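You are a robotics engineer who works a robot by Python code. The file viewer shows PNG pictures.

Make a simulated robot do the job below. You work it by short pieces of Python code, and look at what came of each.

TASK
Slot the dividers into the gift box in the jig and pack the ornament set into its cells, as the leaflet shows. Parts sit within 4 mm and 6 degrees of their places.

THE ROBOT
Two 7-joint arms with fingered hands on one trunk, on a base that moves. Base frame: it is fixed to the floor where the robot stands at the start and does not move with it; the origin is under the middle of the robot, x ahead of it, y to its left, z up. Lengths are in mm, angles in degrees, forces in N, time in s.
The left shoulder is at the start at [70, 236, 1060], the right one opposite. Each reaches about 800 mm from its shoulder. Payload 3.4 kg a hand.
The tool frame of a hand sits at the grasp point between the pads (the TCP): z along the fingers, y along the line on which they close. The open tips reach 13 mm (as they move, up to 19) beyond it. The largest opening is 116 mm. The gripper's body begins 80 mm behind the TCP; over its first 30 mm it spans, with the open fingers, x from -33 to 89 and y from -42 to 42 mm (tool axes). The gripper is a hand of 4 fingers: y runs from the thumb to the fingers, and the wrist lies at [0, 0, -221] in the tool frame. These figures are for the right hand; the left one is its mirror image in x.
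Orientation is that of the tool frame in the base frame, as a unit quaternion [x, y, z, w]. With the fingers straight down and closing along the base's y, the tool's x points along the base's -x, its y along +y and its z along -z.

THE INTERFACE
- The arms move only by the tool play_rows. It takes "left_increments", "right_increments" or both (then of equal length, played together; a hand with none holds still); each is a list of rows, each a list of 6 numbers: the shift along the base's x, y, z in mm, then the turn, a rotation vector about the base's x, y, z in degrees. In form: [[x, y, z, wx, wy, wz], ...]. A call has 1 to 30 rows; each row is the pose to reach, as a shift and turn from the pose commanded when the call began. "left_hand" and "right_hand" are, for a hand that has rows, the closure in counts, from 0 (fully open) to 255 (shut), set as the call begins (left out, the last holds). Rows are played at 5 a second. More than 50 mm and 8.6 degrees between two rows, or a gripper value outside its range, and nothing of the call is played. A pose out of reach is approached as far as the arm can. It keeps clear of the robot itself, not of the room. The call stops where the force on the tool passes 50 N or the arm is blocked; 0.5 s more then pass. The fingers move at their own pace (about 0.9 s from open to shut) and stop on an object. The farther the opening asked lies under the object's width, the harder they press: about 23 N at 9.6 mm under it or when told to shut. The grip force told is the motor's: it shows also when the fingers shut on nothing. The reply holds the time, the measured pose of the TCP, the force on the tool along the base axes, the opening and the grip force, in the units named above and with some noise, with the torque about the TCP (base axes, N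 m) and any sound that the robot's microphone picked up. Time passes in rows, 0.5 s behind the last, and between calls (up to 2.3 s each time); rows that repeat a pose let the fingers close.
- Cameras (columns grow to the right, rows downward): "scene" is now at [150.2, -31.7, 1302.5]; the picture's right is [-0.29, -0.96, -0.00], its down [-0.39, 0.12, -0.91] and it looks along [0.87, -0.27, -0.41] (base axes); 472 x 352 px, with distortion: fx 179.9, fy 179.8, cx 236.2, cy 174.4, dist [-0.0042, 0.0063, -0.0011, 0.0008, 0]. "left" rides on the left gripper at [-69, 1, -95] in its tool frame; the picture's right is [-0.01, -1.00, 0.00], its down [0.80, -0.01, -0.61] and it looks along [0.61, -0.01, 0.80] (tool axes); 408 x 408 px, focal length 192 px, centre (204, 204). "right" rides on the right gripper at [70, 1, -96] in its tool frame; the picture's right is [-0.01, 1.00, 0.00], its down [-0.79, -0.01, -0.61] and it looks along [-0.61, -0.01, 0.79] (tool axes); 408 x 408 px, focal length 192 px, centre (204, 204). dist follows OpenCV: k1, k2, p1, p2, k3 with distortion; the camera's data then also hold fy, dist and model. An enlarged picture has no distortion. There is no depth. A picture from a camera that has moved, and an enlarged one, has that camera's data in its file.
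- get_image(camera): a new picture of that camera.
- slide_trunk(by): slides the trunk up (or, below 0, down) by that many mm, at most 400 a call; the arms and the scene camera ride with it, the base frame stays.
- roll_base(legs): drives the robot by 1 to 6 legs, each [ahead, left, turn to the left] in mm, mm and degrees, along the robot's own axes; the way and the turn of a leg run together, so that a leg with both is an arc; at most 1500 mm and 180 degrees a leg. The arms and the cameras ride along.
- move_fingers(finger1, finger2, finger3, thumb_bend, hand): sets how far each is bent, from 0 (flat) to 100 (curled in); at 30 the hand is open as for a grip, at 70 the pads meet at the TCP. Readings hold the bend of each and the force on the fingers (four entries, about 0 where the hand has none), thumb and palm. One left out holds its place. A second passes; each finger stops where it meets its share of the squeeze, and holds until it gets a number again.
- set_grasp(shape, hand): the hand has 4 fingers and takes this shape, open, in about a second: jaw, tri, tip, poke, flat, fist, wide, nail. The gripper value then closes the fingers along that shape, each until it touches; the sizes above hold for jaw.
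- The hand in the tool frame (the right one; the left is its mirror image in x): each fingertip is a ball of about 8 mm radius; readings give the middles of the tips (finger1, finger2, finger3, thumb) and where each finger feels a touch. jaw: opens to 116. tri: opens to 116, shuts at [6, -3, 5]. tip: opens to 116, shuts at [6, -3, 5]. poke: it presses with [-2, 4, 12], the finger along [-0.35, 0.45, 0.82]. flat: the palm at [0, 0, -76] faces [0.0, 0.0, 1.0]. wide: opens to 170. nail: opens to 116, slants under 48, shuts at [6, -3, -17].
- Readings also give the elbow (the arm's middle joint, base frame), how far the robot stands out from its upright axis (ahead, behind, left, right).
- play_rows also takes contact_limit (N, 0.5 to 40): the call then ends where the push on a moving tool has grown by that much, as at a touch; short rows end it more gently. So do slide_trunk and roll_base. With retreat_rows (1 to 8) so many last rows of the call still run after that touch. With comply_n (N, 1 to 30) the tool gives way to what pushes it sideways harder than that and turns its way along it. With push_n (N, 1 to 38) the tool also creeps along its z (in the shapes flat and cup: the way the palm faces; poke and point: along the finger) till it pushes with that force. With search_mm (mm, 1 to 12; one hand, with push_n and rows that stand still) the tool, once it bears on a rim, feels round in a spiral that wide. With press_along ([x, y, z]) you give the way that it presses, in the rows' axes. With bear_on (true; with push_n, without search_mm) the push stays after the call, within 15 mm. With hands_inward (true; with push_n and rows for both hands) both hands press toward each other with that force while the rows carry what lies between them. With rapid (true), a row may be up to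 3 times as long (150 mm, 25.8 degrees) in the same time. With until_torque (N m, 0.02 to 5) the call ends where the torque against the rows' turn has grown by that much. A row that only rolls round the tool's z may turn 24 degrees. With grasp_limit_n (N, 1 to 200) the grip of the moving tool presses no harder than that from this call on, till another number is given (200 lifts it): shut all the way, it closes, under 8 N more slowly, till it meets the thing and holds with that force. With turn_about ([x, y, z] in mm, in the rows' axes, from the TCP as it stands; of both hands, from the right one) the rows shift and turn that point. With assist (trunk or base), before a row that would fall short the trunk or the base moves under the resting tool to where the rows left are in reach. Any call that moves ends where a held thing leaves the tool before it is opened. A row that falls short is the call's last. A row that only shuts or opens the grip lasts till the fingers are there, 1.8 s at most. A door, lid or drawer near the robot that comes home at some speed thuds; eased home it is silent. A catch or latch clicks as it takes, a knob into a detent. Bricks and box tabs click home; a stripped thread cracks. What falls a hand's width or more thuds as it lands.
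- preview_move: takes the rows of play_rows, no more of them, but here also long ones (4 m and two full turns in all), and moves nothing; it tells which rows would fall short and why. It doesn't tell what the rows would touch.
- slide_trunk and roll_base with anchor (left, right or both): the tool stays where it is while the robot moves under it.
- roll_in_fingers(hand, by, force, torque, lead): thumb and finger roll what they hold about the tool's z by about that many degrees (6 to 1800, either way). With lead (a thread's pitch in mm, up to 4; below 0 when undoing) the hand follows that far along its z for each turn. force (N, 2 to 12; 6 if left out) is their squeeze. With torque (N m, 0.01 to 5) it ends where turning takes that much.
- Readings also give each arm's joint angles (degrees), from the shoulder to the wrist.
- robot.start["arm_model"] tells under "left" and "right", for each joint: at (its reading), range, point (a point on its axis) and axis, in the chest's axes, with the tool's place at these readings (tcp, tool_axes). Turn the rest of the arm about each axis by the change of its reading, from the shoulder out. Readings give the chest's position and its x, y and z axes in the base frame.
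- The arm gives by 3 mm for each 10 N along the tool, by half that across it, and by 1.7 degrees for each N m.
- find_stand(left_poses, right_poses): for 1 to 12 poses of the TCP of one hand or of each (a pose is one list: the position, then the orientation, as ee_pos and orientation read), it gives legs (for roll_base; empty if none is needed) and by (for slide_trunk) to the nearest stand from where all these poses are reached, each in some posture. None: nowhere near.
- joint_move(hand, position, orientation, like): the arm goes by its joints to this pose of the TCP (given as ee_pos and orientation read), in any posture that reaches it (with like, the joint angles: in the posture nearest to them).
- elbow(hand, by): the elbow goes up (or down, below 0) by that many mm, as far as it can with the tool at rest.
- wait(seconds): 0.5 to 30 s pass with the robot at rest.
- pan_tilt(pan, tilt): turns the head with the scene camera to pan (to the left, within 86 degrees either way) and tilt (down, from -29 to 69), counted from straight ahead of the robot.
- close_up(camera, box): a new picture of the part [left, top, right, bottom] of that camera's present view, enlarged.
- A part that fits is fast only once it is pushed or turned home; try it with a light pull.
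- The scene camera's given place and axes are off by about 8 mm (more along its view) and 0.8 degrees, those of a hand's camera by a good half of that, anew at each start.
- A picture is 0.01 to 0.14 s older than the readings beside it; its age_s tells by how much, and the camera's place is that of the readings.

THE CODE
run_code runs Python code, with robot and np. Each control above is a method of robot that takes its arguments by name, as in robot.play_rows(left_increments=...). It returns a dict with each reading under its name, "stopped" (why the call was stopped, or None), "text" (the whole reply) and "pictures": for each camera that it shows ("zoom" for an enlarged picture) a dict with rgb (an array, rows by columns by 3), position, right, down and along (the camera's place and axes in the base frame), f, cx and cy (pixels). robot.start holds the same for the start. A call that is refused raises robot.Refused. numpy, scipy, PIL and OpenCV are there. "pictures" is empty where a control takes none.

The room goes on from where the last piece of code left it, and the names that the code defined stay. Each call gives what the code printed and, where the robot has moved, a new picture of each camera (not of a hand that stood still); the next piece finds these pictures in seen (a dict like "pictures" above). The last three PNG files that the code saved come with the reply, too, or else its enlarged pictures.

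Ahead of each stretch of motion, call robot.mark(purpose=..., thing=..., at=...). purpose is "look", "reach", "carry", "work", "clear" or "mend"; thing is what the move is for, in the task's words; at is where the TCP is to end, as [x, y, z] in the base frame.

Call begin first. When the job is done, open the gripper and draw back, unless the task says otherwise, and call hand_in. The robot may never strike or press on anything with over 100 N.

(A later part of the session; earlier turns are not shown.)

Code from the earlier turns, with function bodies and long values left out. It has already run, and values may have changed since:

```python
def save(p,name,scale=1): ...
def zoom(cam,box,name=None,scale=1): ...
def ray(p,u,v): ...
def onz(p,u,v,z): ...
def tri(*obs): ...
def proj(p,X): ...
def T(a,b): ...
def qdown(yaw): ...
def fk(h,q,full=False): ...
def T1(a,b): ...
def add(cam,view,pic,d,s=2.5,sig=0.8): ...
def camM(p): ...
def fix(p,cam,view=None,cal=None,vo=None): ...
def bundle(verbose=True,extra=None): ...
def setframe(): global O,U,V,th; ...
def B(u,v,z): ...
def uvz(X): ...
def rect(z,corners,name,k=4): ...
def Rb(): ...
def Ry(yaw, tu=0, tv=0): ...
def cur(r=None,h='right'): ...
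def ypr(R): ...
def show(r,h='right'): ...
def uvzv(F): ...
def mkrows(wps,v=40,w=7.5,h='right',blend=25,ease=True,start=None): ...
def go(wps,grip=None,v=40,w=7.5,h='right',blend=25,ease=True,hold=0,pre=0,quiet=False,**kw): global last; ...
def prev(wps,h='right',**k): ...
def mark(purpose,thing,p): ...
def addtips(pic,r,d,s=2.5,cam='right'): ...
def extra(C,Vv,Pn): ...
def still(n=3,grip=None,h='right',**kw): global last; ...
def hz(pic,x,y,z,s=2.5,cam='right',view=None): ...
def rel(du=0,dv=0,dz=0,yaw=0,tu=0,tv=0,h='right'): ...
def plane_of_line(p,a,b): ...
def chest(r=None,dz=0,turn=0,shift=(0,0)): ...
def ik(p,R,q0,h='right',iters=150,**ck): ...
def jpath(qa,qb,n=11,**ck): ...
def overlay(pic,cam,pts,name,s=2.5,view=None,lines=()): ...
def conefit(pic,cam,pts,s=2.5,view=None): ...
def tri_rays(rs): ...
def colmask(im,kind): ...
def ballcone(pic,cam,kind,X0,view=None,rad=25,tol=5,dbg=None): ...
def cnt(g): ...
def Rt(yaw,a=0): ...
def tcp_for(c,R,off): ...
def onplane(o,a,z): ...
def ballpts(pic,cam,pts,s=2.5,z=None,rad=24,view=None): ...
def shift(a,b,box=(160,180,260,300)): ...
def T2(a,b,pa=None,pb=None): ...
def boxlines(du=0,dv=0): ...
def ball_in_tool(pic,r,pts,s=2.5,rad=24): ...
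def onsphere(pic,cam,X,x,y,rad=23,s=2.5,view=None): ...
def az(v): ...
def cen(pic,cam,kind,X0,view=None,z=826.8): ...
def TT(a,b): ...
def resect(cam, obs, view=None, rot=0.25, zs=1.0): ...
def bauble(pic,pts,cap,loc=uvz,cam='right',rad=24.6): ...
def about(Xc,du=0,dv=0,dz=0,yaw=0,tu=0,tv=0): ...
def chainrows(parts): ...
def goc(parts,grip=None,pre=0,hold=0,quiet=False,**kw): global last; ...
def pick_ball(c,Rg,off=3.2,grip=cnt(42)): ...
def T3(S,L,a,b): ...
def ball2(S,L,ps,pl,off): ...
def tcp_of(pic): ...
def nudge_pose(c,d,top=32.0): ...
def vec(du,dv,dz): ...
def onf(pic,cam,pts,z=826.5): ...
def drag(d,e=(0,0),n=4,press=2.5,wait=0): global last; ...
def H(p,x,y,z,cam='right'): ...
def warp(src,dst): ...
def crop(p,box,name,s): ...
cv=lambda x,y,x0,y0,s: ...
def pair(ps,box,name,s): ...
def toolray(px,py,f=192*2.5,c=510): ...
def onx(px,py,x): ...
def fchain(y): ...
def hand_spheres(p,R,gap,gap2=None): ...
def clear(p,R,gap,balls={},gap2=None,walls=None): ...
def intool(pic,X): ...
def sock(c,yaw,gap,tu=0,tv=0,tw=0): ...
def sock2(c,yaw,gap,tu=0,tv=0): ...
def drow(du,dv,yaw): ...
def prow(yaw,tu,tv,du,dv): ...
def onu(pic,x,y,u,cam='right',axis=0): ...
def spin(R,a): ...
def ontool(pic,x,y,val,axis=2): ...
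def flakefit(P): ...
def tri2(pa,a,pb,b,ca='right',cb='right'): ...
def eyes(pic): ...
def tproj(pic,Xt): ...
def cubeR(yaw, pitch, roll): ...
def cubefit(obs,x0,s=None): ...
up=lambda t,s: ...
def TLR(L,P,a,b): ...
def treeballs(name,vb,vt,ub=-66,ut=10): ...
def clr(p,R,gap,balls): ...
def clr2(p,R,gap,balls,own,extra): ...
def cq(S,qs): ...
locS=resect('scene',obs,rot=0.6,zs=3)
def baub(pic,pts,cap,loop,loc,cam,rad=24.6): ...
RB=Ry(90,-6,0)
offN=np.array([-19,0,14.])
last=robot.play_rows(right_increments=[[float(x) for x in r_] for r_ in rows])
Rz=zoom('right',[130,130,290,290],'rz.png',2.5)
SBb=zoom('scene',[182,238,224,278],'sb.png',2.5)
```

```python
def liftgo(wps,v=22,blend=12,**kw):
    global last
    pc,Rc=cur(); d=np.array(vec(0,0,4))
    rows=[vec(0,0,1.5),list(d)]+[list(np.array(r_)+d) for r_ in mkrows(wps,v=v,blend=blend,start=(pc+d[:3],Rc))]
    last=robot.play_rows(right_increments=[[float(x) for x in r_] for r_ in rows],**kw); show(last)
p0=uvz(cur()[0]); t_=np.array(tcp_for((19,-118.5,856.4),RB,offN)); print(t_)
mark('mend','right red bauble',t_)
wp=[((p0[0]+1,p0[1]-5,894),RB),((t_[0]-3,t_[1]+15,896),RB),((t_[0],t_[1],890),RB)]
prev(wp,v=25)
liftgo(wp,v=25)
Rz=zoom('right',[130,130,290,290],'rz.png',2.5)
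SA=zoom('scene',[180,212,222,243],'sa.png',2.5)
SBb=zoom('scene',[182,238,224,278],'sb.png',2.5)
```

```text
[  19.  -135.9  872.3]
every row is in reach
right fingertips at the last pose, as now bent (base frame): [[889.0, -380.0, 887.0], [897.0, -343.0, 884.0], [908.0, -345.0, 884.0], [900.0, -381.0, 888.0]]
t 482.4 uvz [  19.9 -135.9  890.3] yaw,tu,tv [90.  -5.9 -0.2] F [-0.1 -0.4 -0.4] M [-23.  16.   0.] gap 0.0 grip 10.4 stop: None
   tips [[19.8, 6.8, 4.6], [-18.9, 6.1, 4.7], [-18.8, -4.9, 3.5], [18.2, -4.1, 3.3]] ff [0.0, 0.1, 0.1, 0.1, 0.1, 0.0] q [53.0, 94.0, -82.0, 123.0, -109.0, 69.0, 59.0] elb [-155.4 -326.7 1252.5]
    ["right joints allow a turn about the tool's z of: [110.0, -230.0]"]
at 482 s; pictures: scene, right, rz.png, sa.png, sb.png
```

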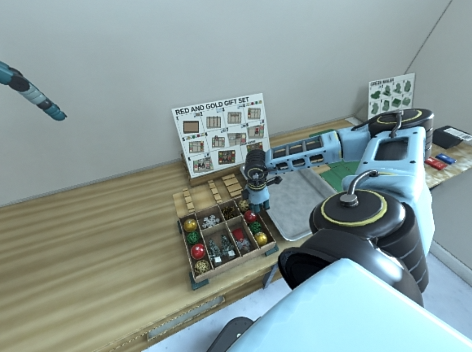

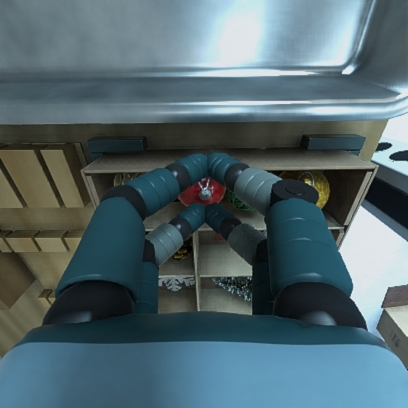

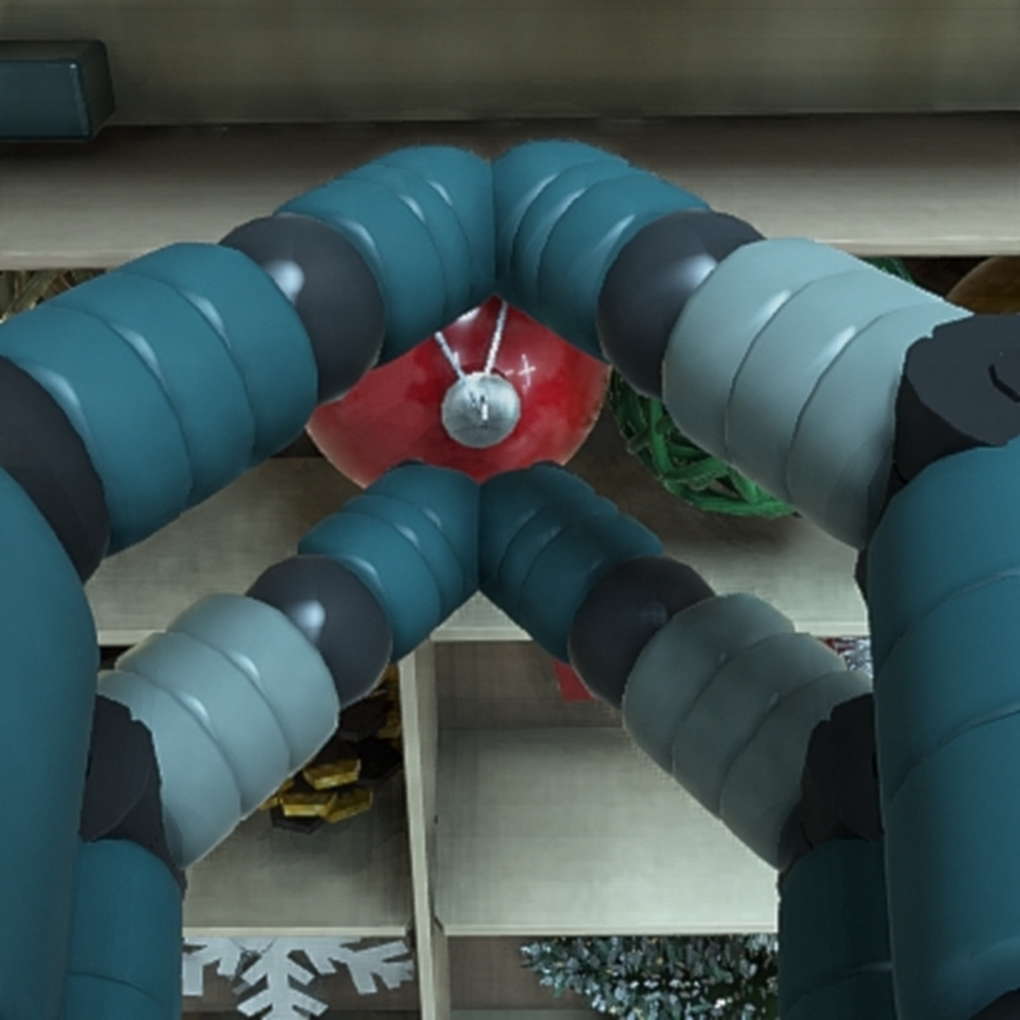

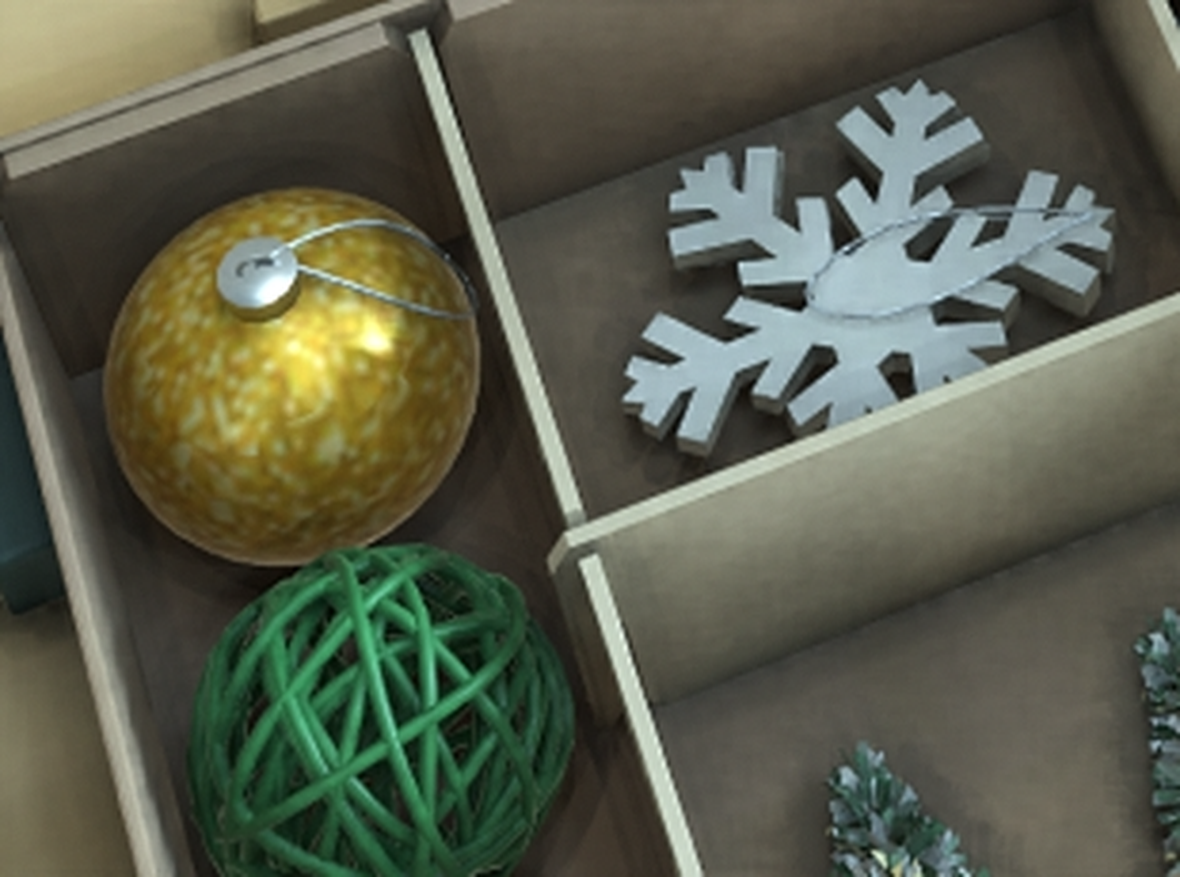

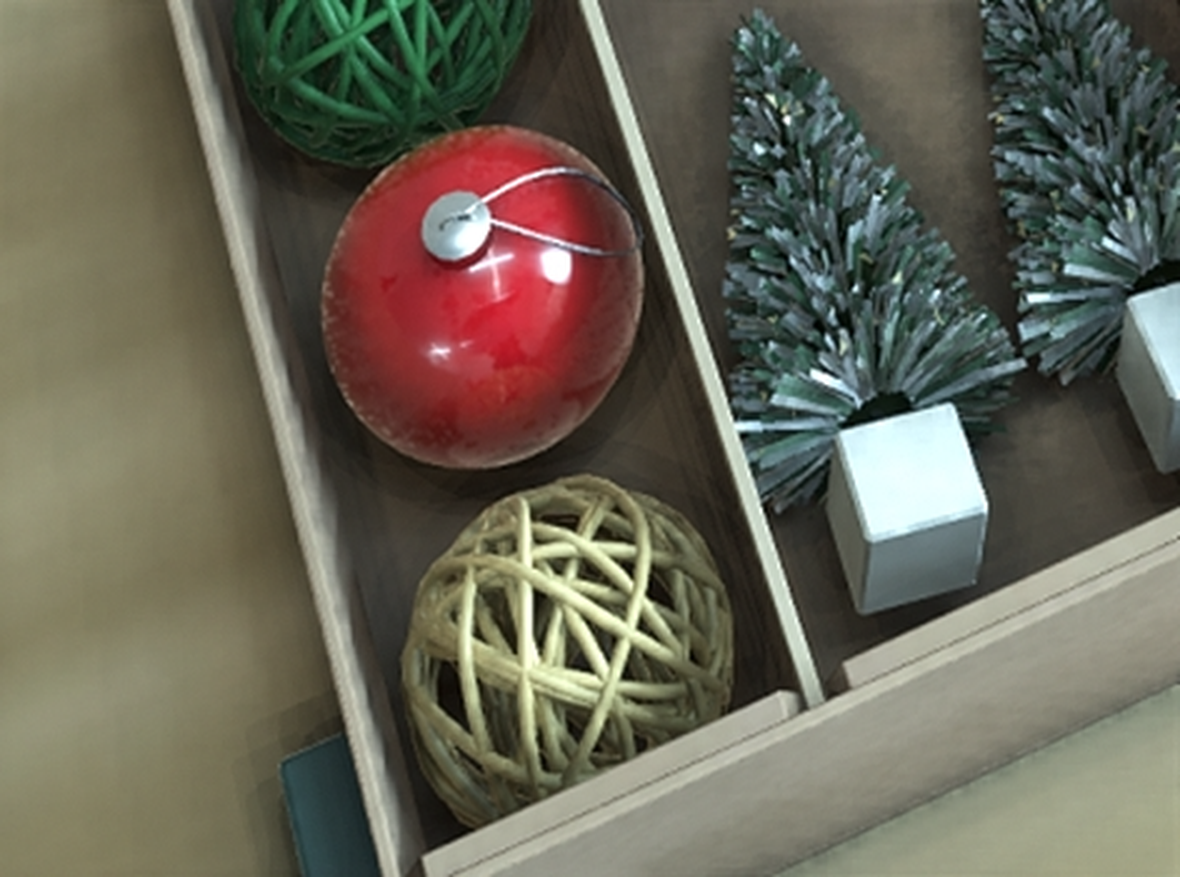

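```python
obs=[(SA,418,35,(None,80.7,853.8)),(SA,572,520,(None,80.7,853.8)),(SA,591,560,(None,80.7,853.8)),(SA,689,870,(None,80.7,853.8)),(SBb,590,5,(None,80.7,853.8)),(SBb,814,700,(None,80.7,853.8)),
(SA,700,491,(29.3,None,853.8)),(SA,1170,305,(29.3,None,853.8)),(SBb,422,857,(-107.2,None,854.2)),(SBb,779,691,(-107.2,None,854.2)),(SBb,843,662,(-107.2,None,854.2)),(SA,10,179,(107.2,None,854.2)),(SA,388,44,(107.2,None,854.2))]
locS=resect('scene',obs,rot=0.4,zs=2)
print('left gold');baub(SA,[(104,390),(125,300),(190,225),(300,187),(393,208),(452,265),(480,355),(462,445),(417,510),(272,567),(197,547),(137,494),(110,440)],(256,273),(385,265),locS,'scene');
print('left red');baub(SBb,[(321,310),(330,360),(368,424),(427,460),(477,468),(547,449),(607,394),(637,329),(644,283),(577,151),(537,130),(492,124),(410,152),(345,225)],(456,225),(575,211),locS,'scene');
SC=zoom('scene',[235,198,277,230],'sc.png',2.5)
Lc=zoom('left',[310,115,370,175],'lc.png',2.5)
print('cap red',H(Rz,481,410,855.8)); p,R=cur(); print('pair',uvz(p+R.apply(offN)))
baub(Rz,[(306,430),(330,462),(362,487),(565,462),(592,420),(609,370)],(481,410),None,uvz,'right');
print('d3',H(Rz,480,634,853.8),'cross',H(Rz,424,800,853.8),'wall',H(Rz,900,250,855.2),H(Rz,50,262,855.2))
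```

```text
box offset [-2.54, 0.31, 2.49, 0.19, -0.23, 0.39] rms 1.08
left gold
free [ 80.6 109.3 827.6] floor [ 80.4 109.3] r 24.6 | lean +u -1.7 +v 0.3 | loop yaw -8.7 (polar 34)
left red
free [-24.8 108.6 825. ] floor [-26.1 108.6] r 24.5 | lean +u -1.1 +v 0.8 | loop yaw -8.5 (polar 38)
cap red [  18.5 -121.6  855.8]
pair [  19.9 -118.5  874.4]
free [  23.7 -116.   826.2] floor [  23.6 -116.8] r 24.4 | lean +u -10.4 +v -9.2
d3 [ 18.9 -83.2 853.8] cross [ 28.2 -49.1 853.8] wall [ -31.9 -142.8  855.2] [  70.7 -142.1  855.2]
at 482 s; pictures: sc.png, lc.png
```

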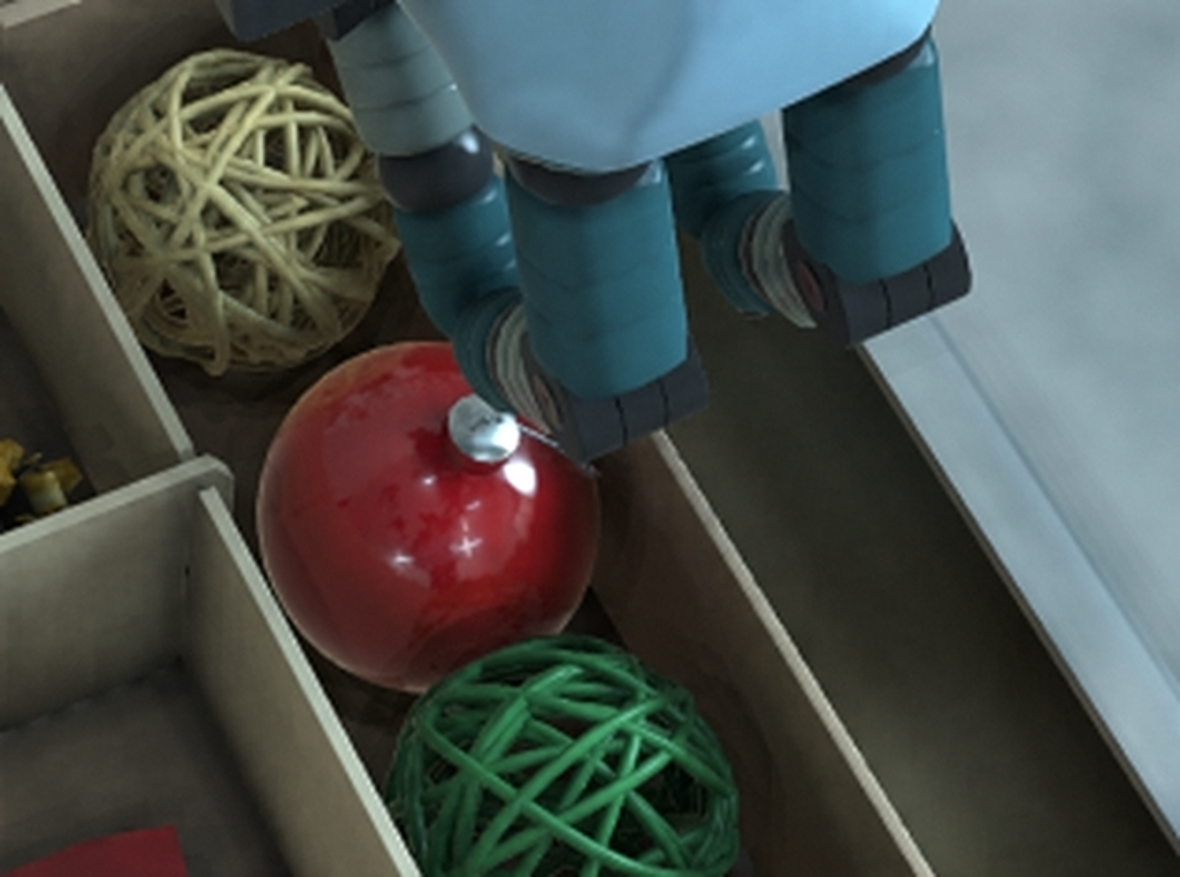

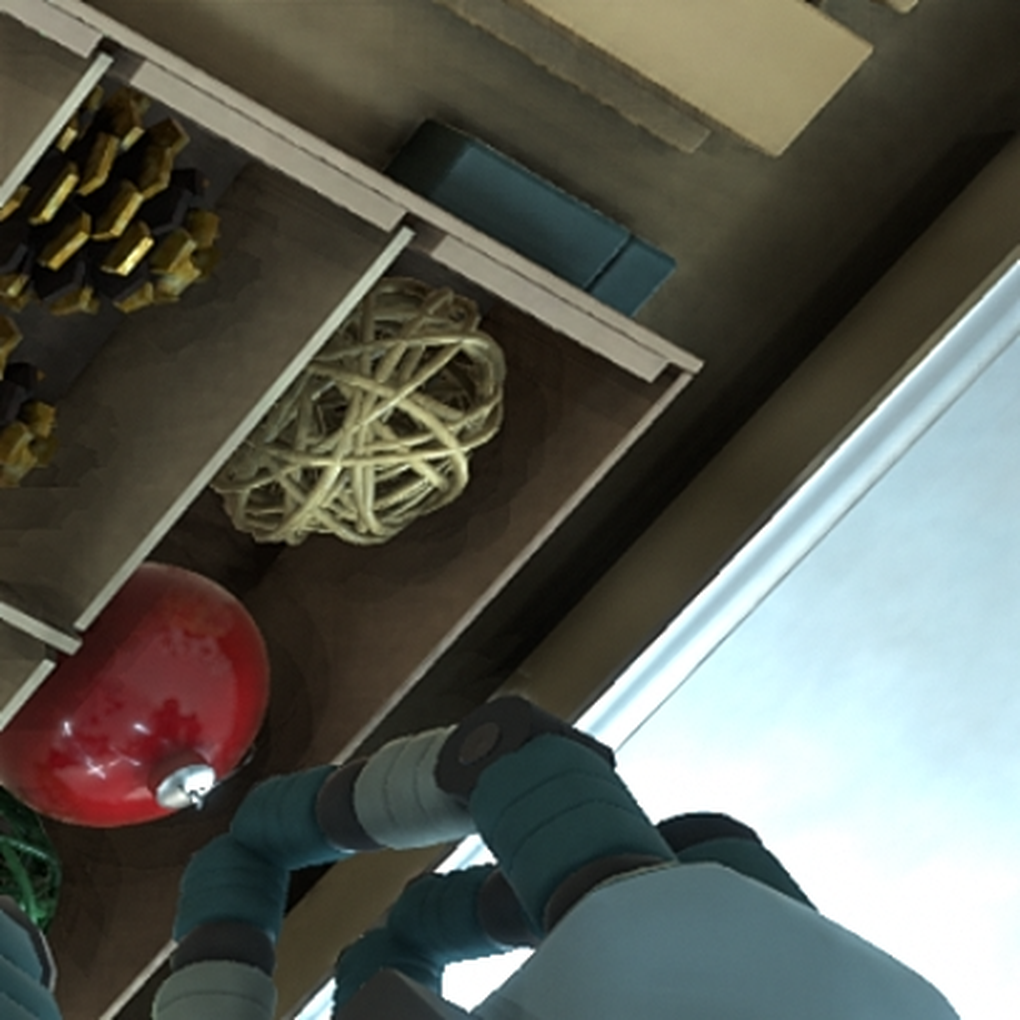

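```python
p0=uvz(cur()[0])
mark('mend','right red bauble',(p0[0]+9,p0[1]+7.5,873))
go([((p0[0]-0.3,p0[1]-0.3,876),RB)],v=5,contact_limit=1.2,quiet=True)
drag((9.0,7.2),n=6,press=1.8,wait=4)
Rz=zoom('right',[130,130,290,290],'rz.png',2.5)
SC2=zoom('scene',[235,198,277,230],'sc.png',2.5)
Lc2=zoom('left',[300,130,350,180],'lc.png',2.5)
```

```text
t 486.7 uvz [  27.5 -129.7  870.9] yaw,tu,tv [90.  -5.9 -0.2] F [-0.8  0.9  1.6] M [49.  9. 10.] gap 0.0 grip 10.1 stop: None
   tips [[18.1, 8.6, 4.7], [-18.9, 6.1, 4.7], [-18.8, -4.9, 3.5], [17.7, -2.8, 4.9]] ff [0.0, 0.1, 0.0, 0.0, 0.0, 0.0] q [52.0, 89.0, -83.0, 119.0, -110.0, 68.0, 60.0] elb [-137.4 -319.6 1237.1]
    ["right joints allow a turn about the tool's z of: [110.0, -230.0]"]
at 487 s; pictures: scene, right, rz.png, sc.png, lc.png
```

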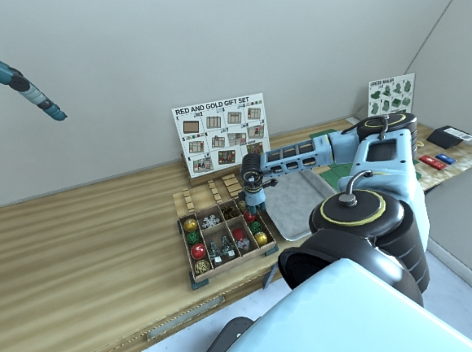

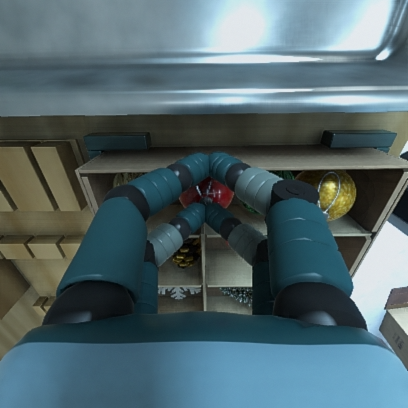

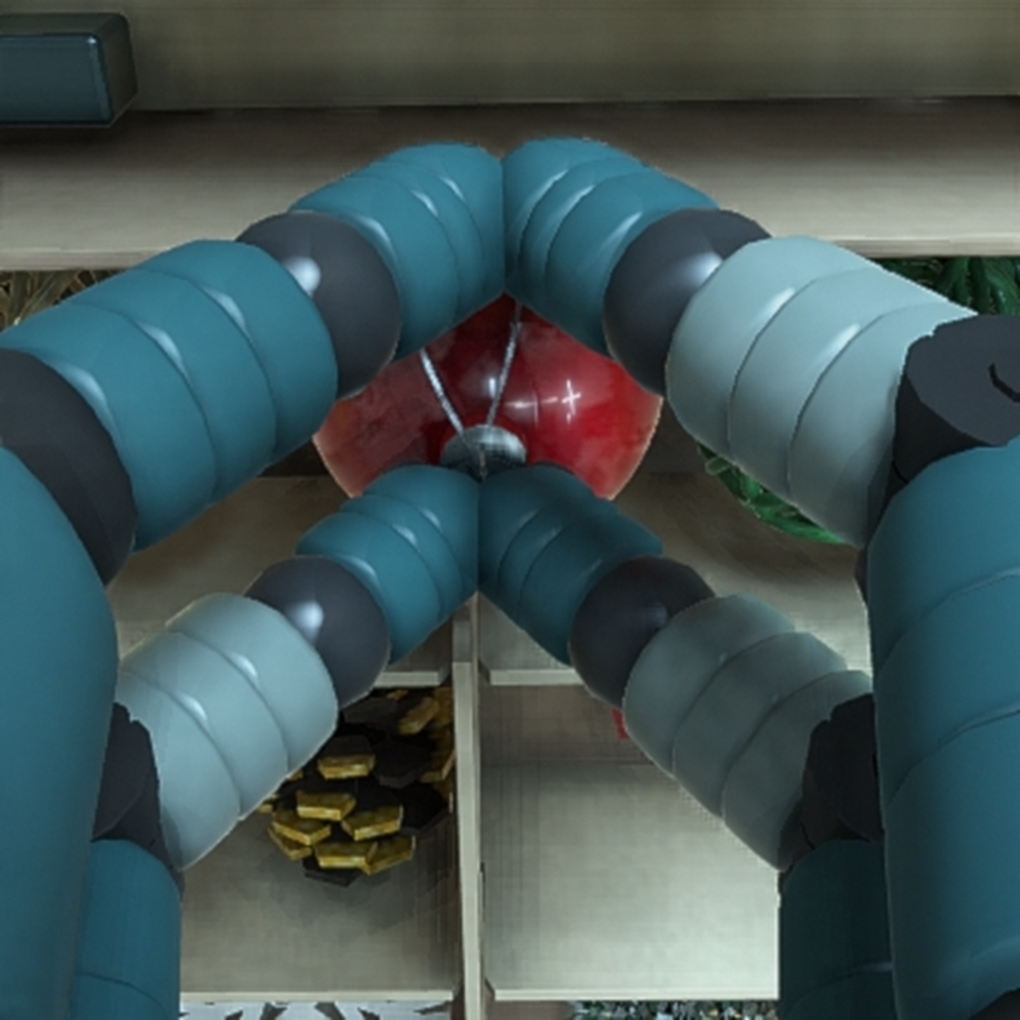

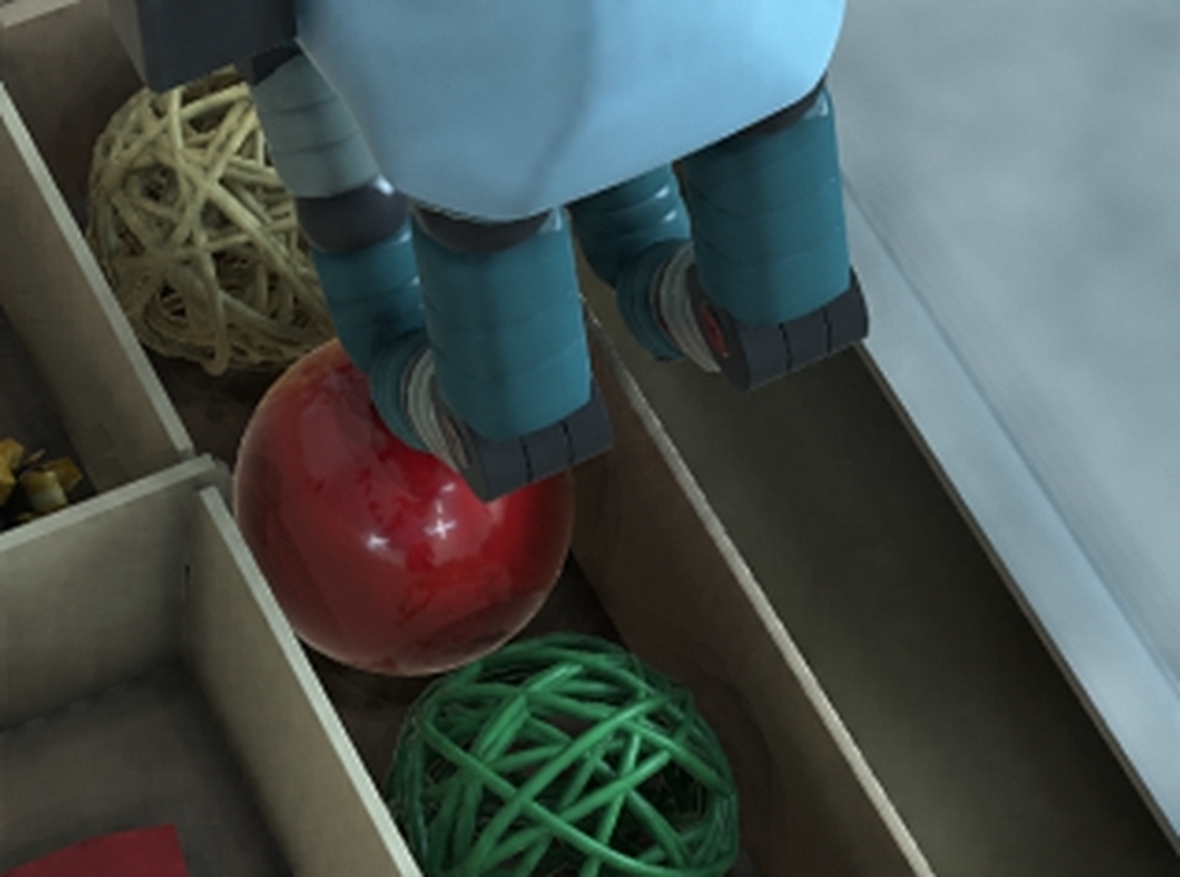

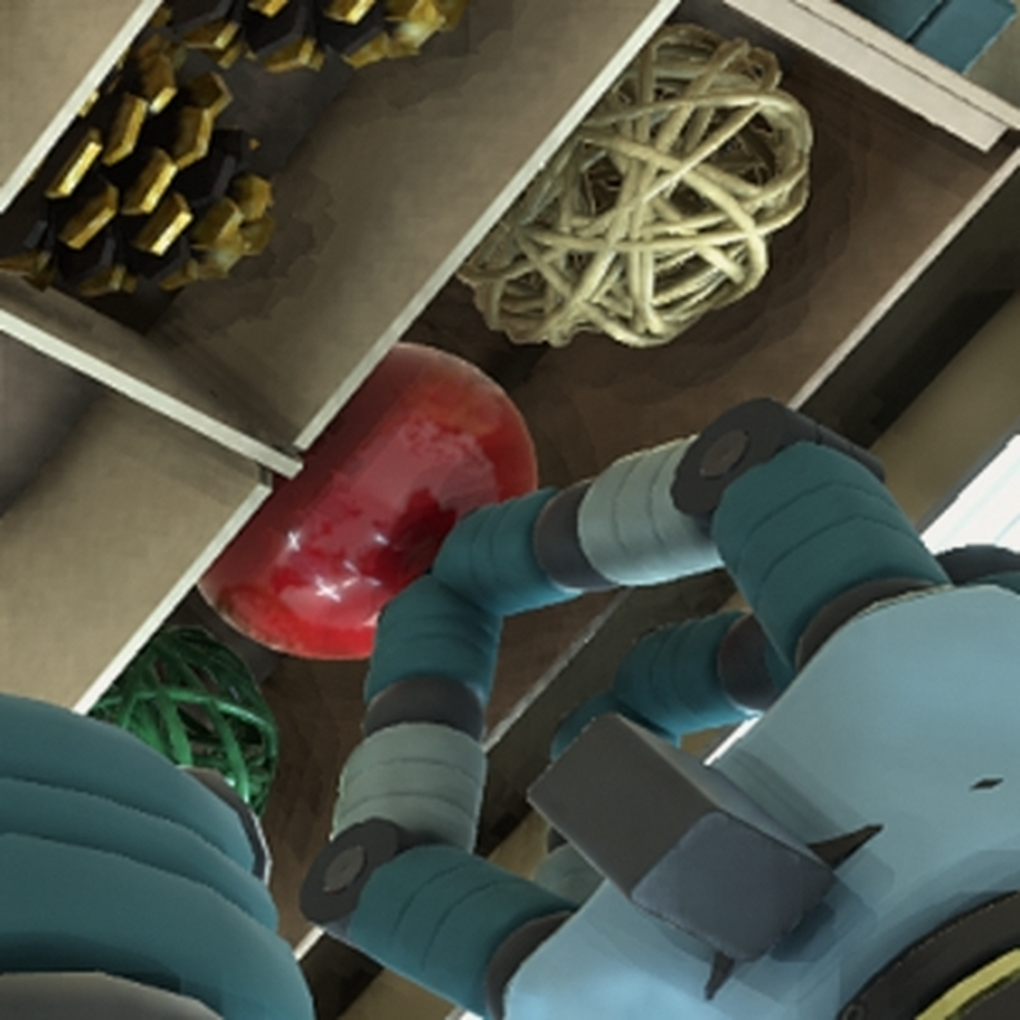

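```python
obs=[(SC2,3,97,(None,-80.6,853.8)),(SC2,184,450,(None,-80.6,853.8)),(SC2,209,493,(None,-80.6,853.8)),(SC2,410,872,(None,-80.6,853.8)),(SC2,5,543,(29.3,None,853.8)),(SC2,195,467,(29.3,None,853.8)),(SC2,930,872,(None,-141.5,855.2)),(SC2,668,435,(None,-141.5,855.2))]
locC=resect('scene',obs,rot=0.4,zs=2)
baub(SC,[(257,520),(272,445),(325,375),(390,343),(440,341),(598,500),(594,565),(565,630),(415,692),(340,668),(280,600)],(483,428),None,locC,'scene')
baub(SC2,[(234,500),(248,425),(290,367),(330,340),(573,490),(570,545),(540,605),(480,656),(410,676),(340,662),(290,627)],None,None,locC,'scene')
baub(Rz,[(314,440),(330,475),(352,498),(614,498),(645,455),(660,410)],(483,460),None,uvz,'right');
for a,b,z in [((423,350),(513,350),855),((460,428),(490,424),856)]: print((H(Rz,*a,z)+H(Rz,*b,z))/2)
print(H(Rz,466,680,853.8),H(Rz,472,1000,853.8))
```

```text
box offset [-3.58, 1.59, 3.32, -0.18, 0.01, 0.51] rms 1.05
free [  23.7 -115.3  826.6] floor [  23.  -114.9] r 24.5 | lean +u -9.9 +v -8.6
free [  28.8 -114.   824. ] floor [  26.8 -112.7] r 24.4
free [  26.6 -113.7  827.1] floor [  26.6 -114.1] r 24.5 | lean +u -0.2 +v -6.6
[  28.1 -130.9  855. ]
[  27.3 -121.8  856. ]
[ 28.9 -82.3 853.8] [ 28.7 -15.4 853.8]
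at 487 s; pictures: none, as the robot has not moved
```

```python
def dragtw(d,tw,n=4,press=2.0):
    global last
    p,R=cur(); ta=R.apply(offN)
    rows=[list(vec(d[0]*k/n,d[1]*k/n,0)[:3])+[0,0,tw*k/n] for k in list(range(1,n+1))+[n]]
    last=robot.play_rows(right_increments=[[float(x) for x in r_] for r_ in rows],push_n=press,press_along=[0,0,-1],turn_about=[float(x) for x in ta]); show(last)
dragtw((0.4,2.7),-4.5)
Rz=zoom('right',[130,130,290,290],'rz.png',2.5)
SC2=zoom('scene',[235,198,277,230],'sc.png',2.5)
```

```text
t 488.3 uvz [  26.8 -127.   871.6] yaw,tu,tv [85.7 -6.   0.7] F [ 0.1 -0.3  1.5] M [ 59. -40.  10.] gap 0.0 grip 9.8 stop: None
   tips [[19.2, 6.5, 5.8], [-18.9, 6.1, 4.7], [-18.8, -4.9, 3.5], [17.7, -3.3, 4.4]] ff [0.1, 0.0, 0.0, 0.1, 0.0, 0.0] q [52.0, 89.0, -82.0, 119.0, -110.0, 69.0, 64.0] elb [-137.  -316.1 1235.8]
    ["right joints allow a turn about the tool's z of: [100.0, -230.0]"]
at 488 s; pictures: scene, right, rz.png, sc.png
```

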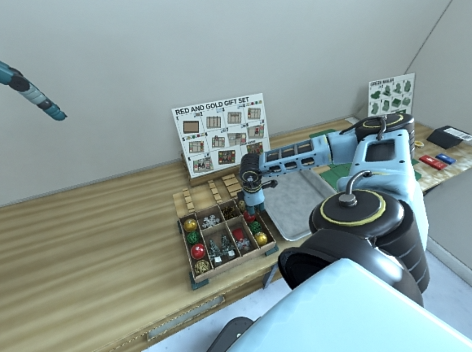

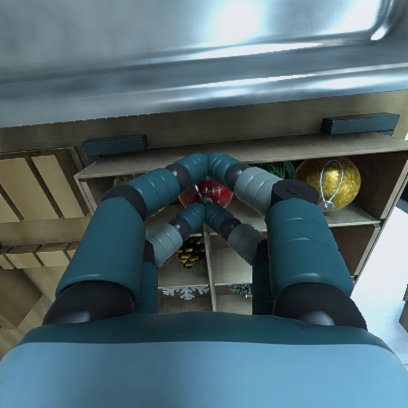

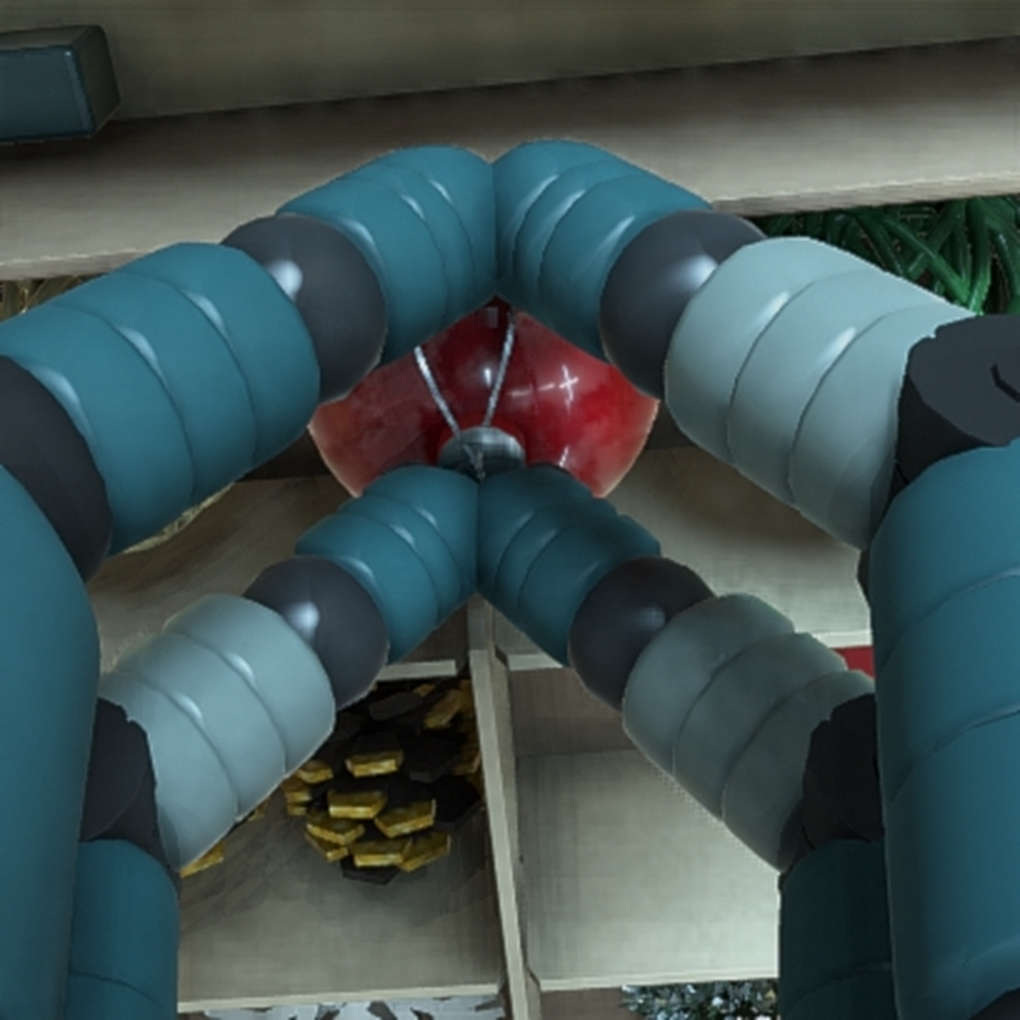

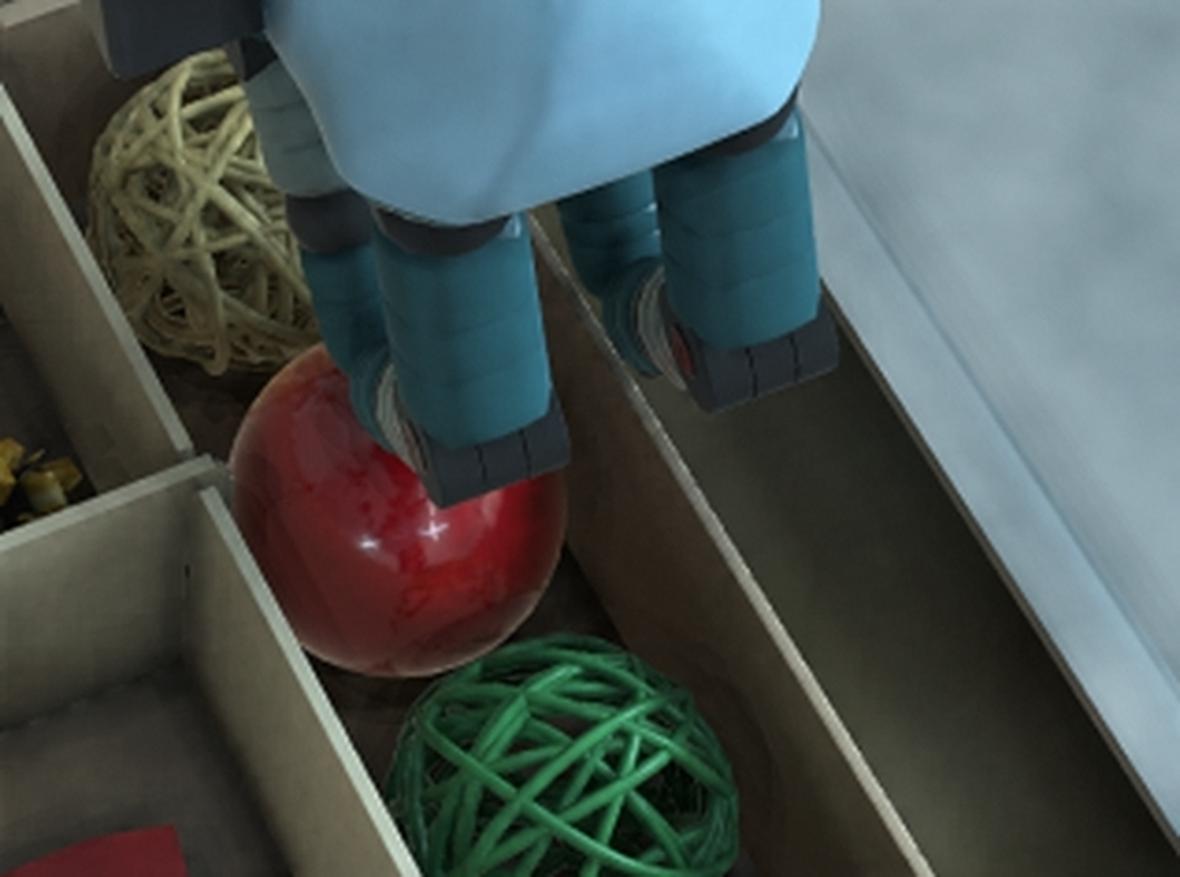

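```python
baub(SC2,[(228,502),(242,427),(284,368),(322,343),(567,492),(564,547),(534,607),(474,657),(404,677),(334,663),(300,642)],None,None,locC,'scene')
baub(Rz,[(309,428),(326,468),(357,498),(602,497),(638,455),(657,403)],(481,463),None,uvz,'right');
for a,b,z in [((418,350),(508,350),855),((456,430),(487,425),856)]: print((H(Rz,*a,z)+H(Rz,*b,z))/2)
print(H(Rz,482,660,853.8),H(Rz,515,1000,853.8), 'd3',H(Rz,420,668,853.8))
```

```text
free [  29.3 -113.2  823.6] floor [  27.1 -111.9] r 24.4
free [  27.3 -112.2  827. ] floor [  27.2 -112.6] r 24.5 | lean +u -0.5 +v -2.7
[  27.8 -127.8  855. ]
[  27.7 -118.6  856. ]
[ 29.4 -82.9 853.8] [ 29.8 -13.2 853.8] d3 [ 37.5 -82.3 853.8]
at 488 s; pictures: none, as the robot has not moved
```

```python
p0=uvz(cur()[0]); t_=np.array(tcp_for((-64,-102,856.4),RB,offN)); print(t_)
mark('mend','right gold bauble',t_)
wp=[((p0[0]-4,p0[1],892),Ry(87,-6,0)),((t_[0]+8,t_[1],894),RB),((t_[0],t_[1],890),RB)]
prev(wp+[((t_[0]-21,t_[1]-12,872),RB)],v=20)
liftgo(wp,v=20)
Rz=zoom('right',[130,130,290,290],'rz.png',2.5)
Rg=zoom('right',[30,130,150,250],'rg.png',2.5)
SC2=zoom('scene',[240,215,282,255],'sc.png',2.5)
```

```text
[ -64.  -119.4  872.3]
every row is in reach
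right fingertips at the last pose, as now bent (base frame): [[788.0, -355.0, 869.0], [796.0, -318.0, 866.0], [807.0, -320.0, 866.0], [799.0, -356.0, 870.0]]
t 490.5 uvz [ -63.5 -119.3  888.6] yaw,tu,tv [89.8 -5.9 -0.1] F [ 0.4  0.4 -0.1] M [-22.   6.  10.] gap 0.0 grip 10.1 stop: None
   tips [[19.2, 6.5, 5.8], [-18.9, 6.1, 4.7], [-18.8, -4.9, 3.5], [17.7, -3.3, 4.4]] ff [0.0, 0.1, 0.0, 0.0, 0.0, 0.0] q [47.0, 99.0, -85.0, 140.0, -118.0, 67.0, 73.0] elb [-172.5 -335.7 1265.1]
    ["right joints allow a turn about the tool's z of: [100.0, -240.0]"]
at 491 s; pictures: scene, right, rz.png, rg.png, sc.png
```

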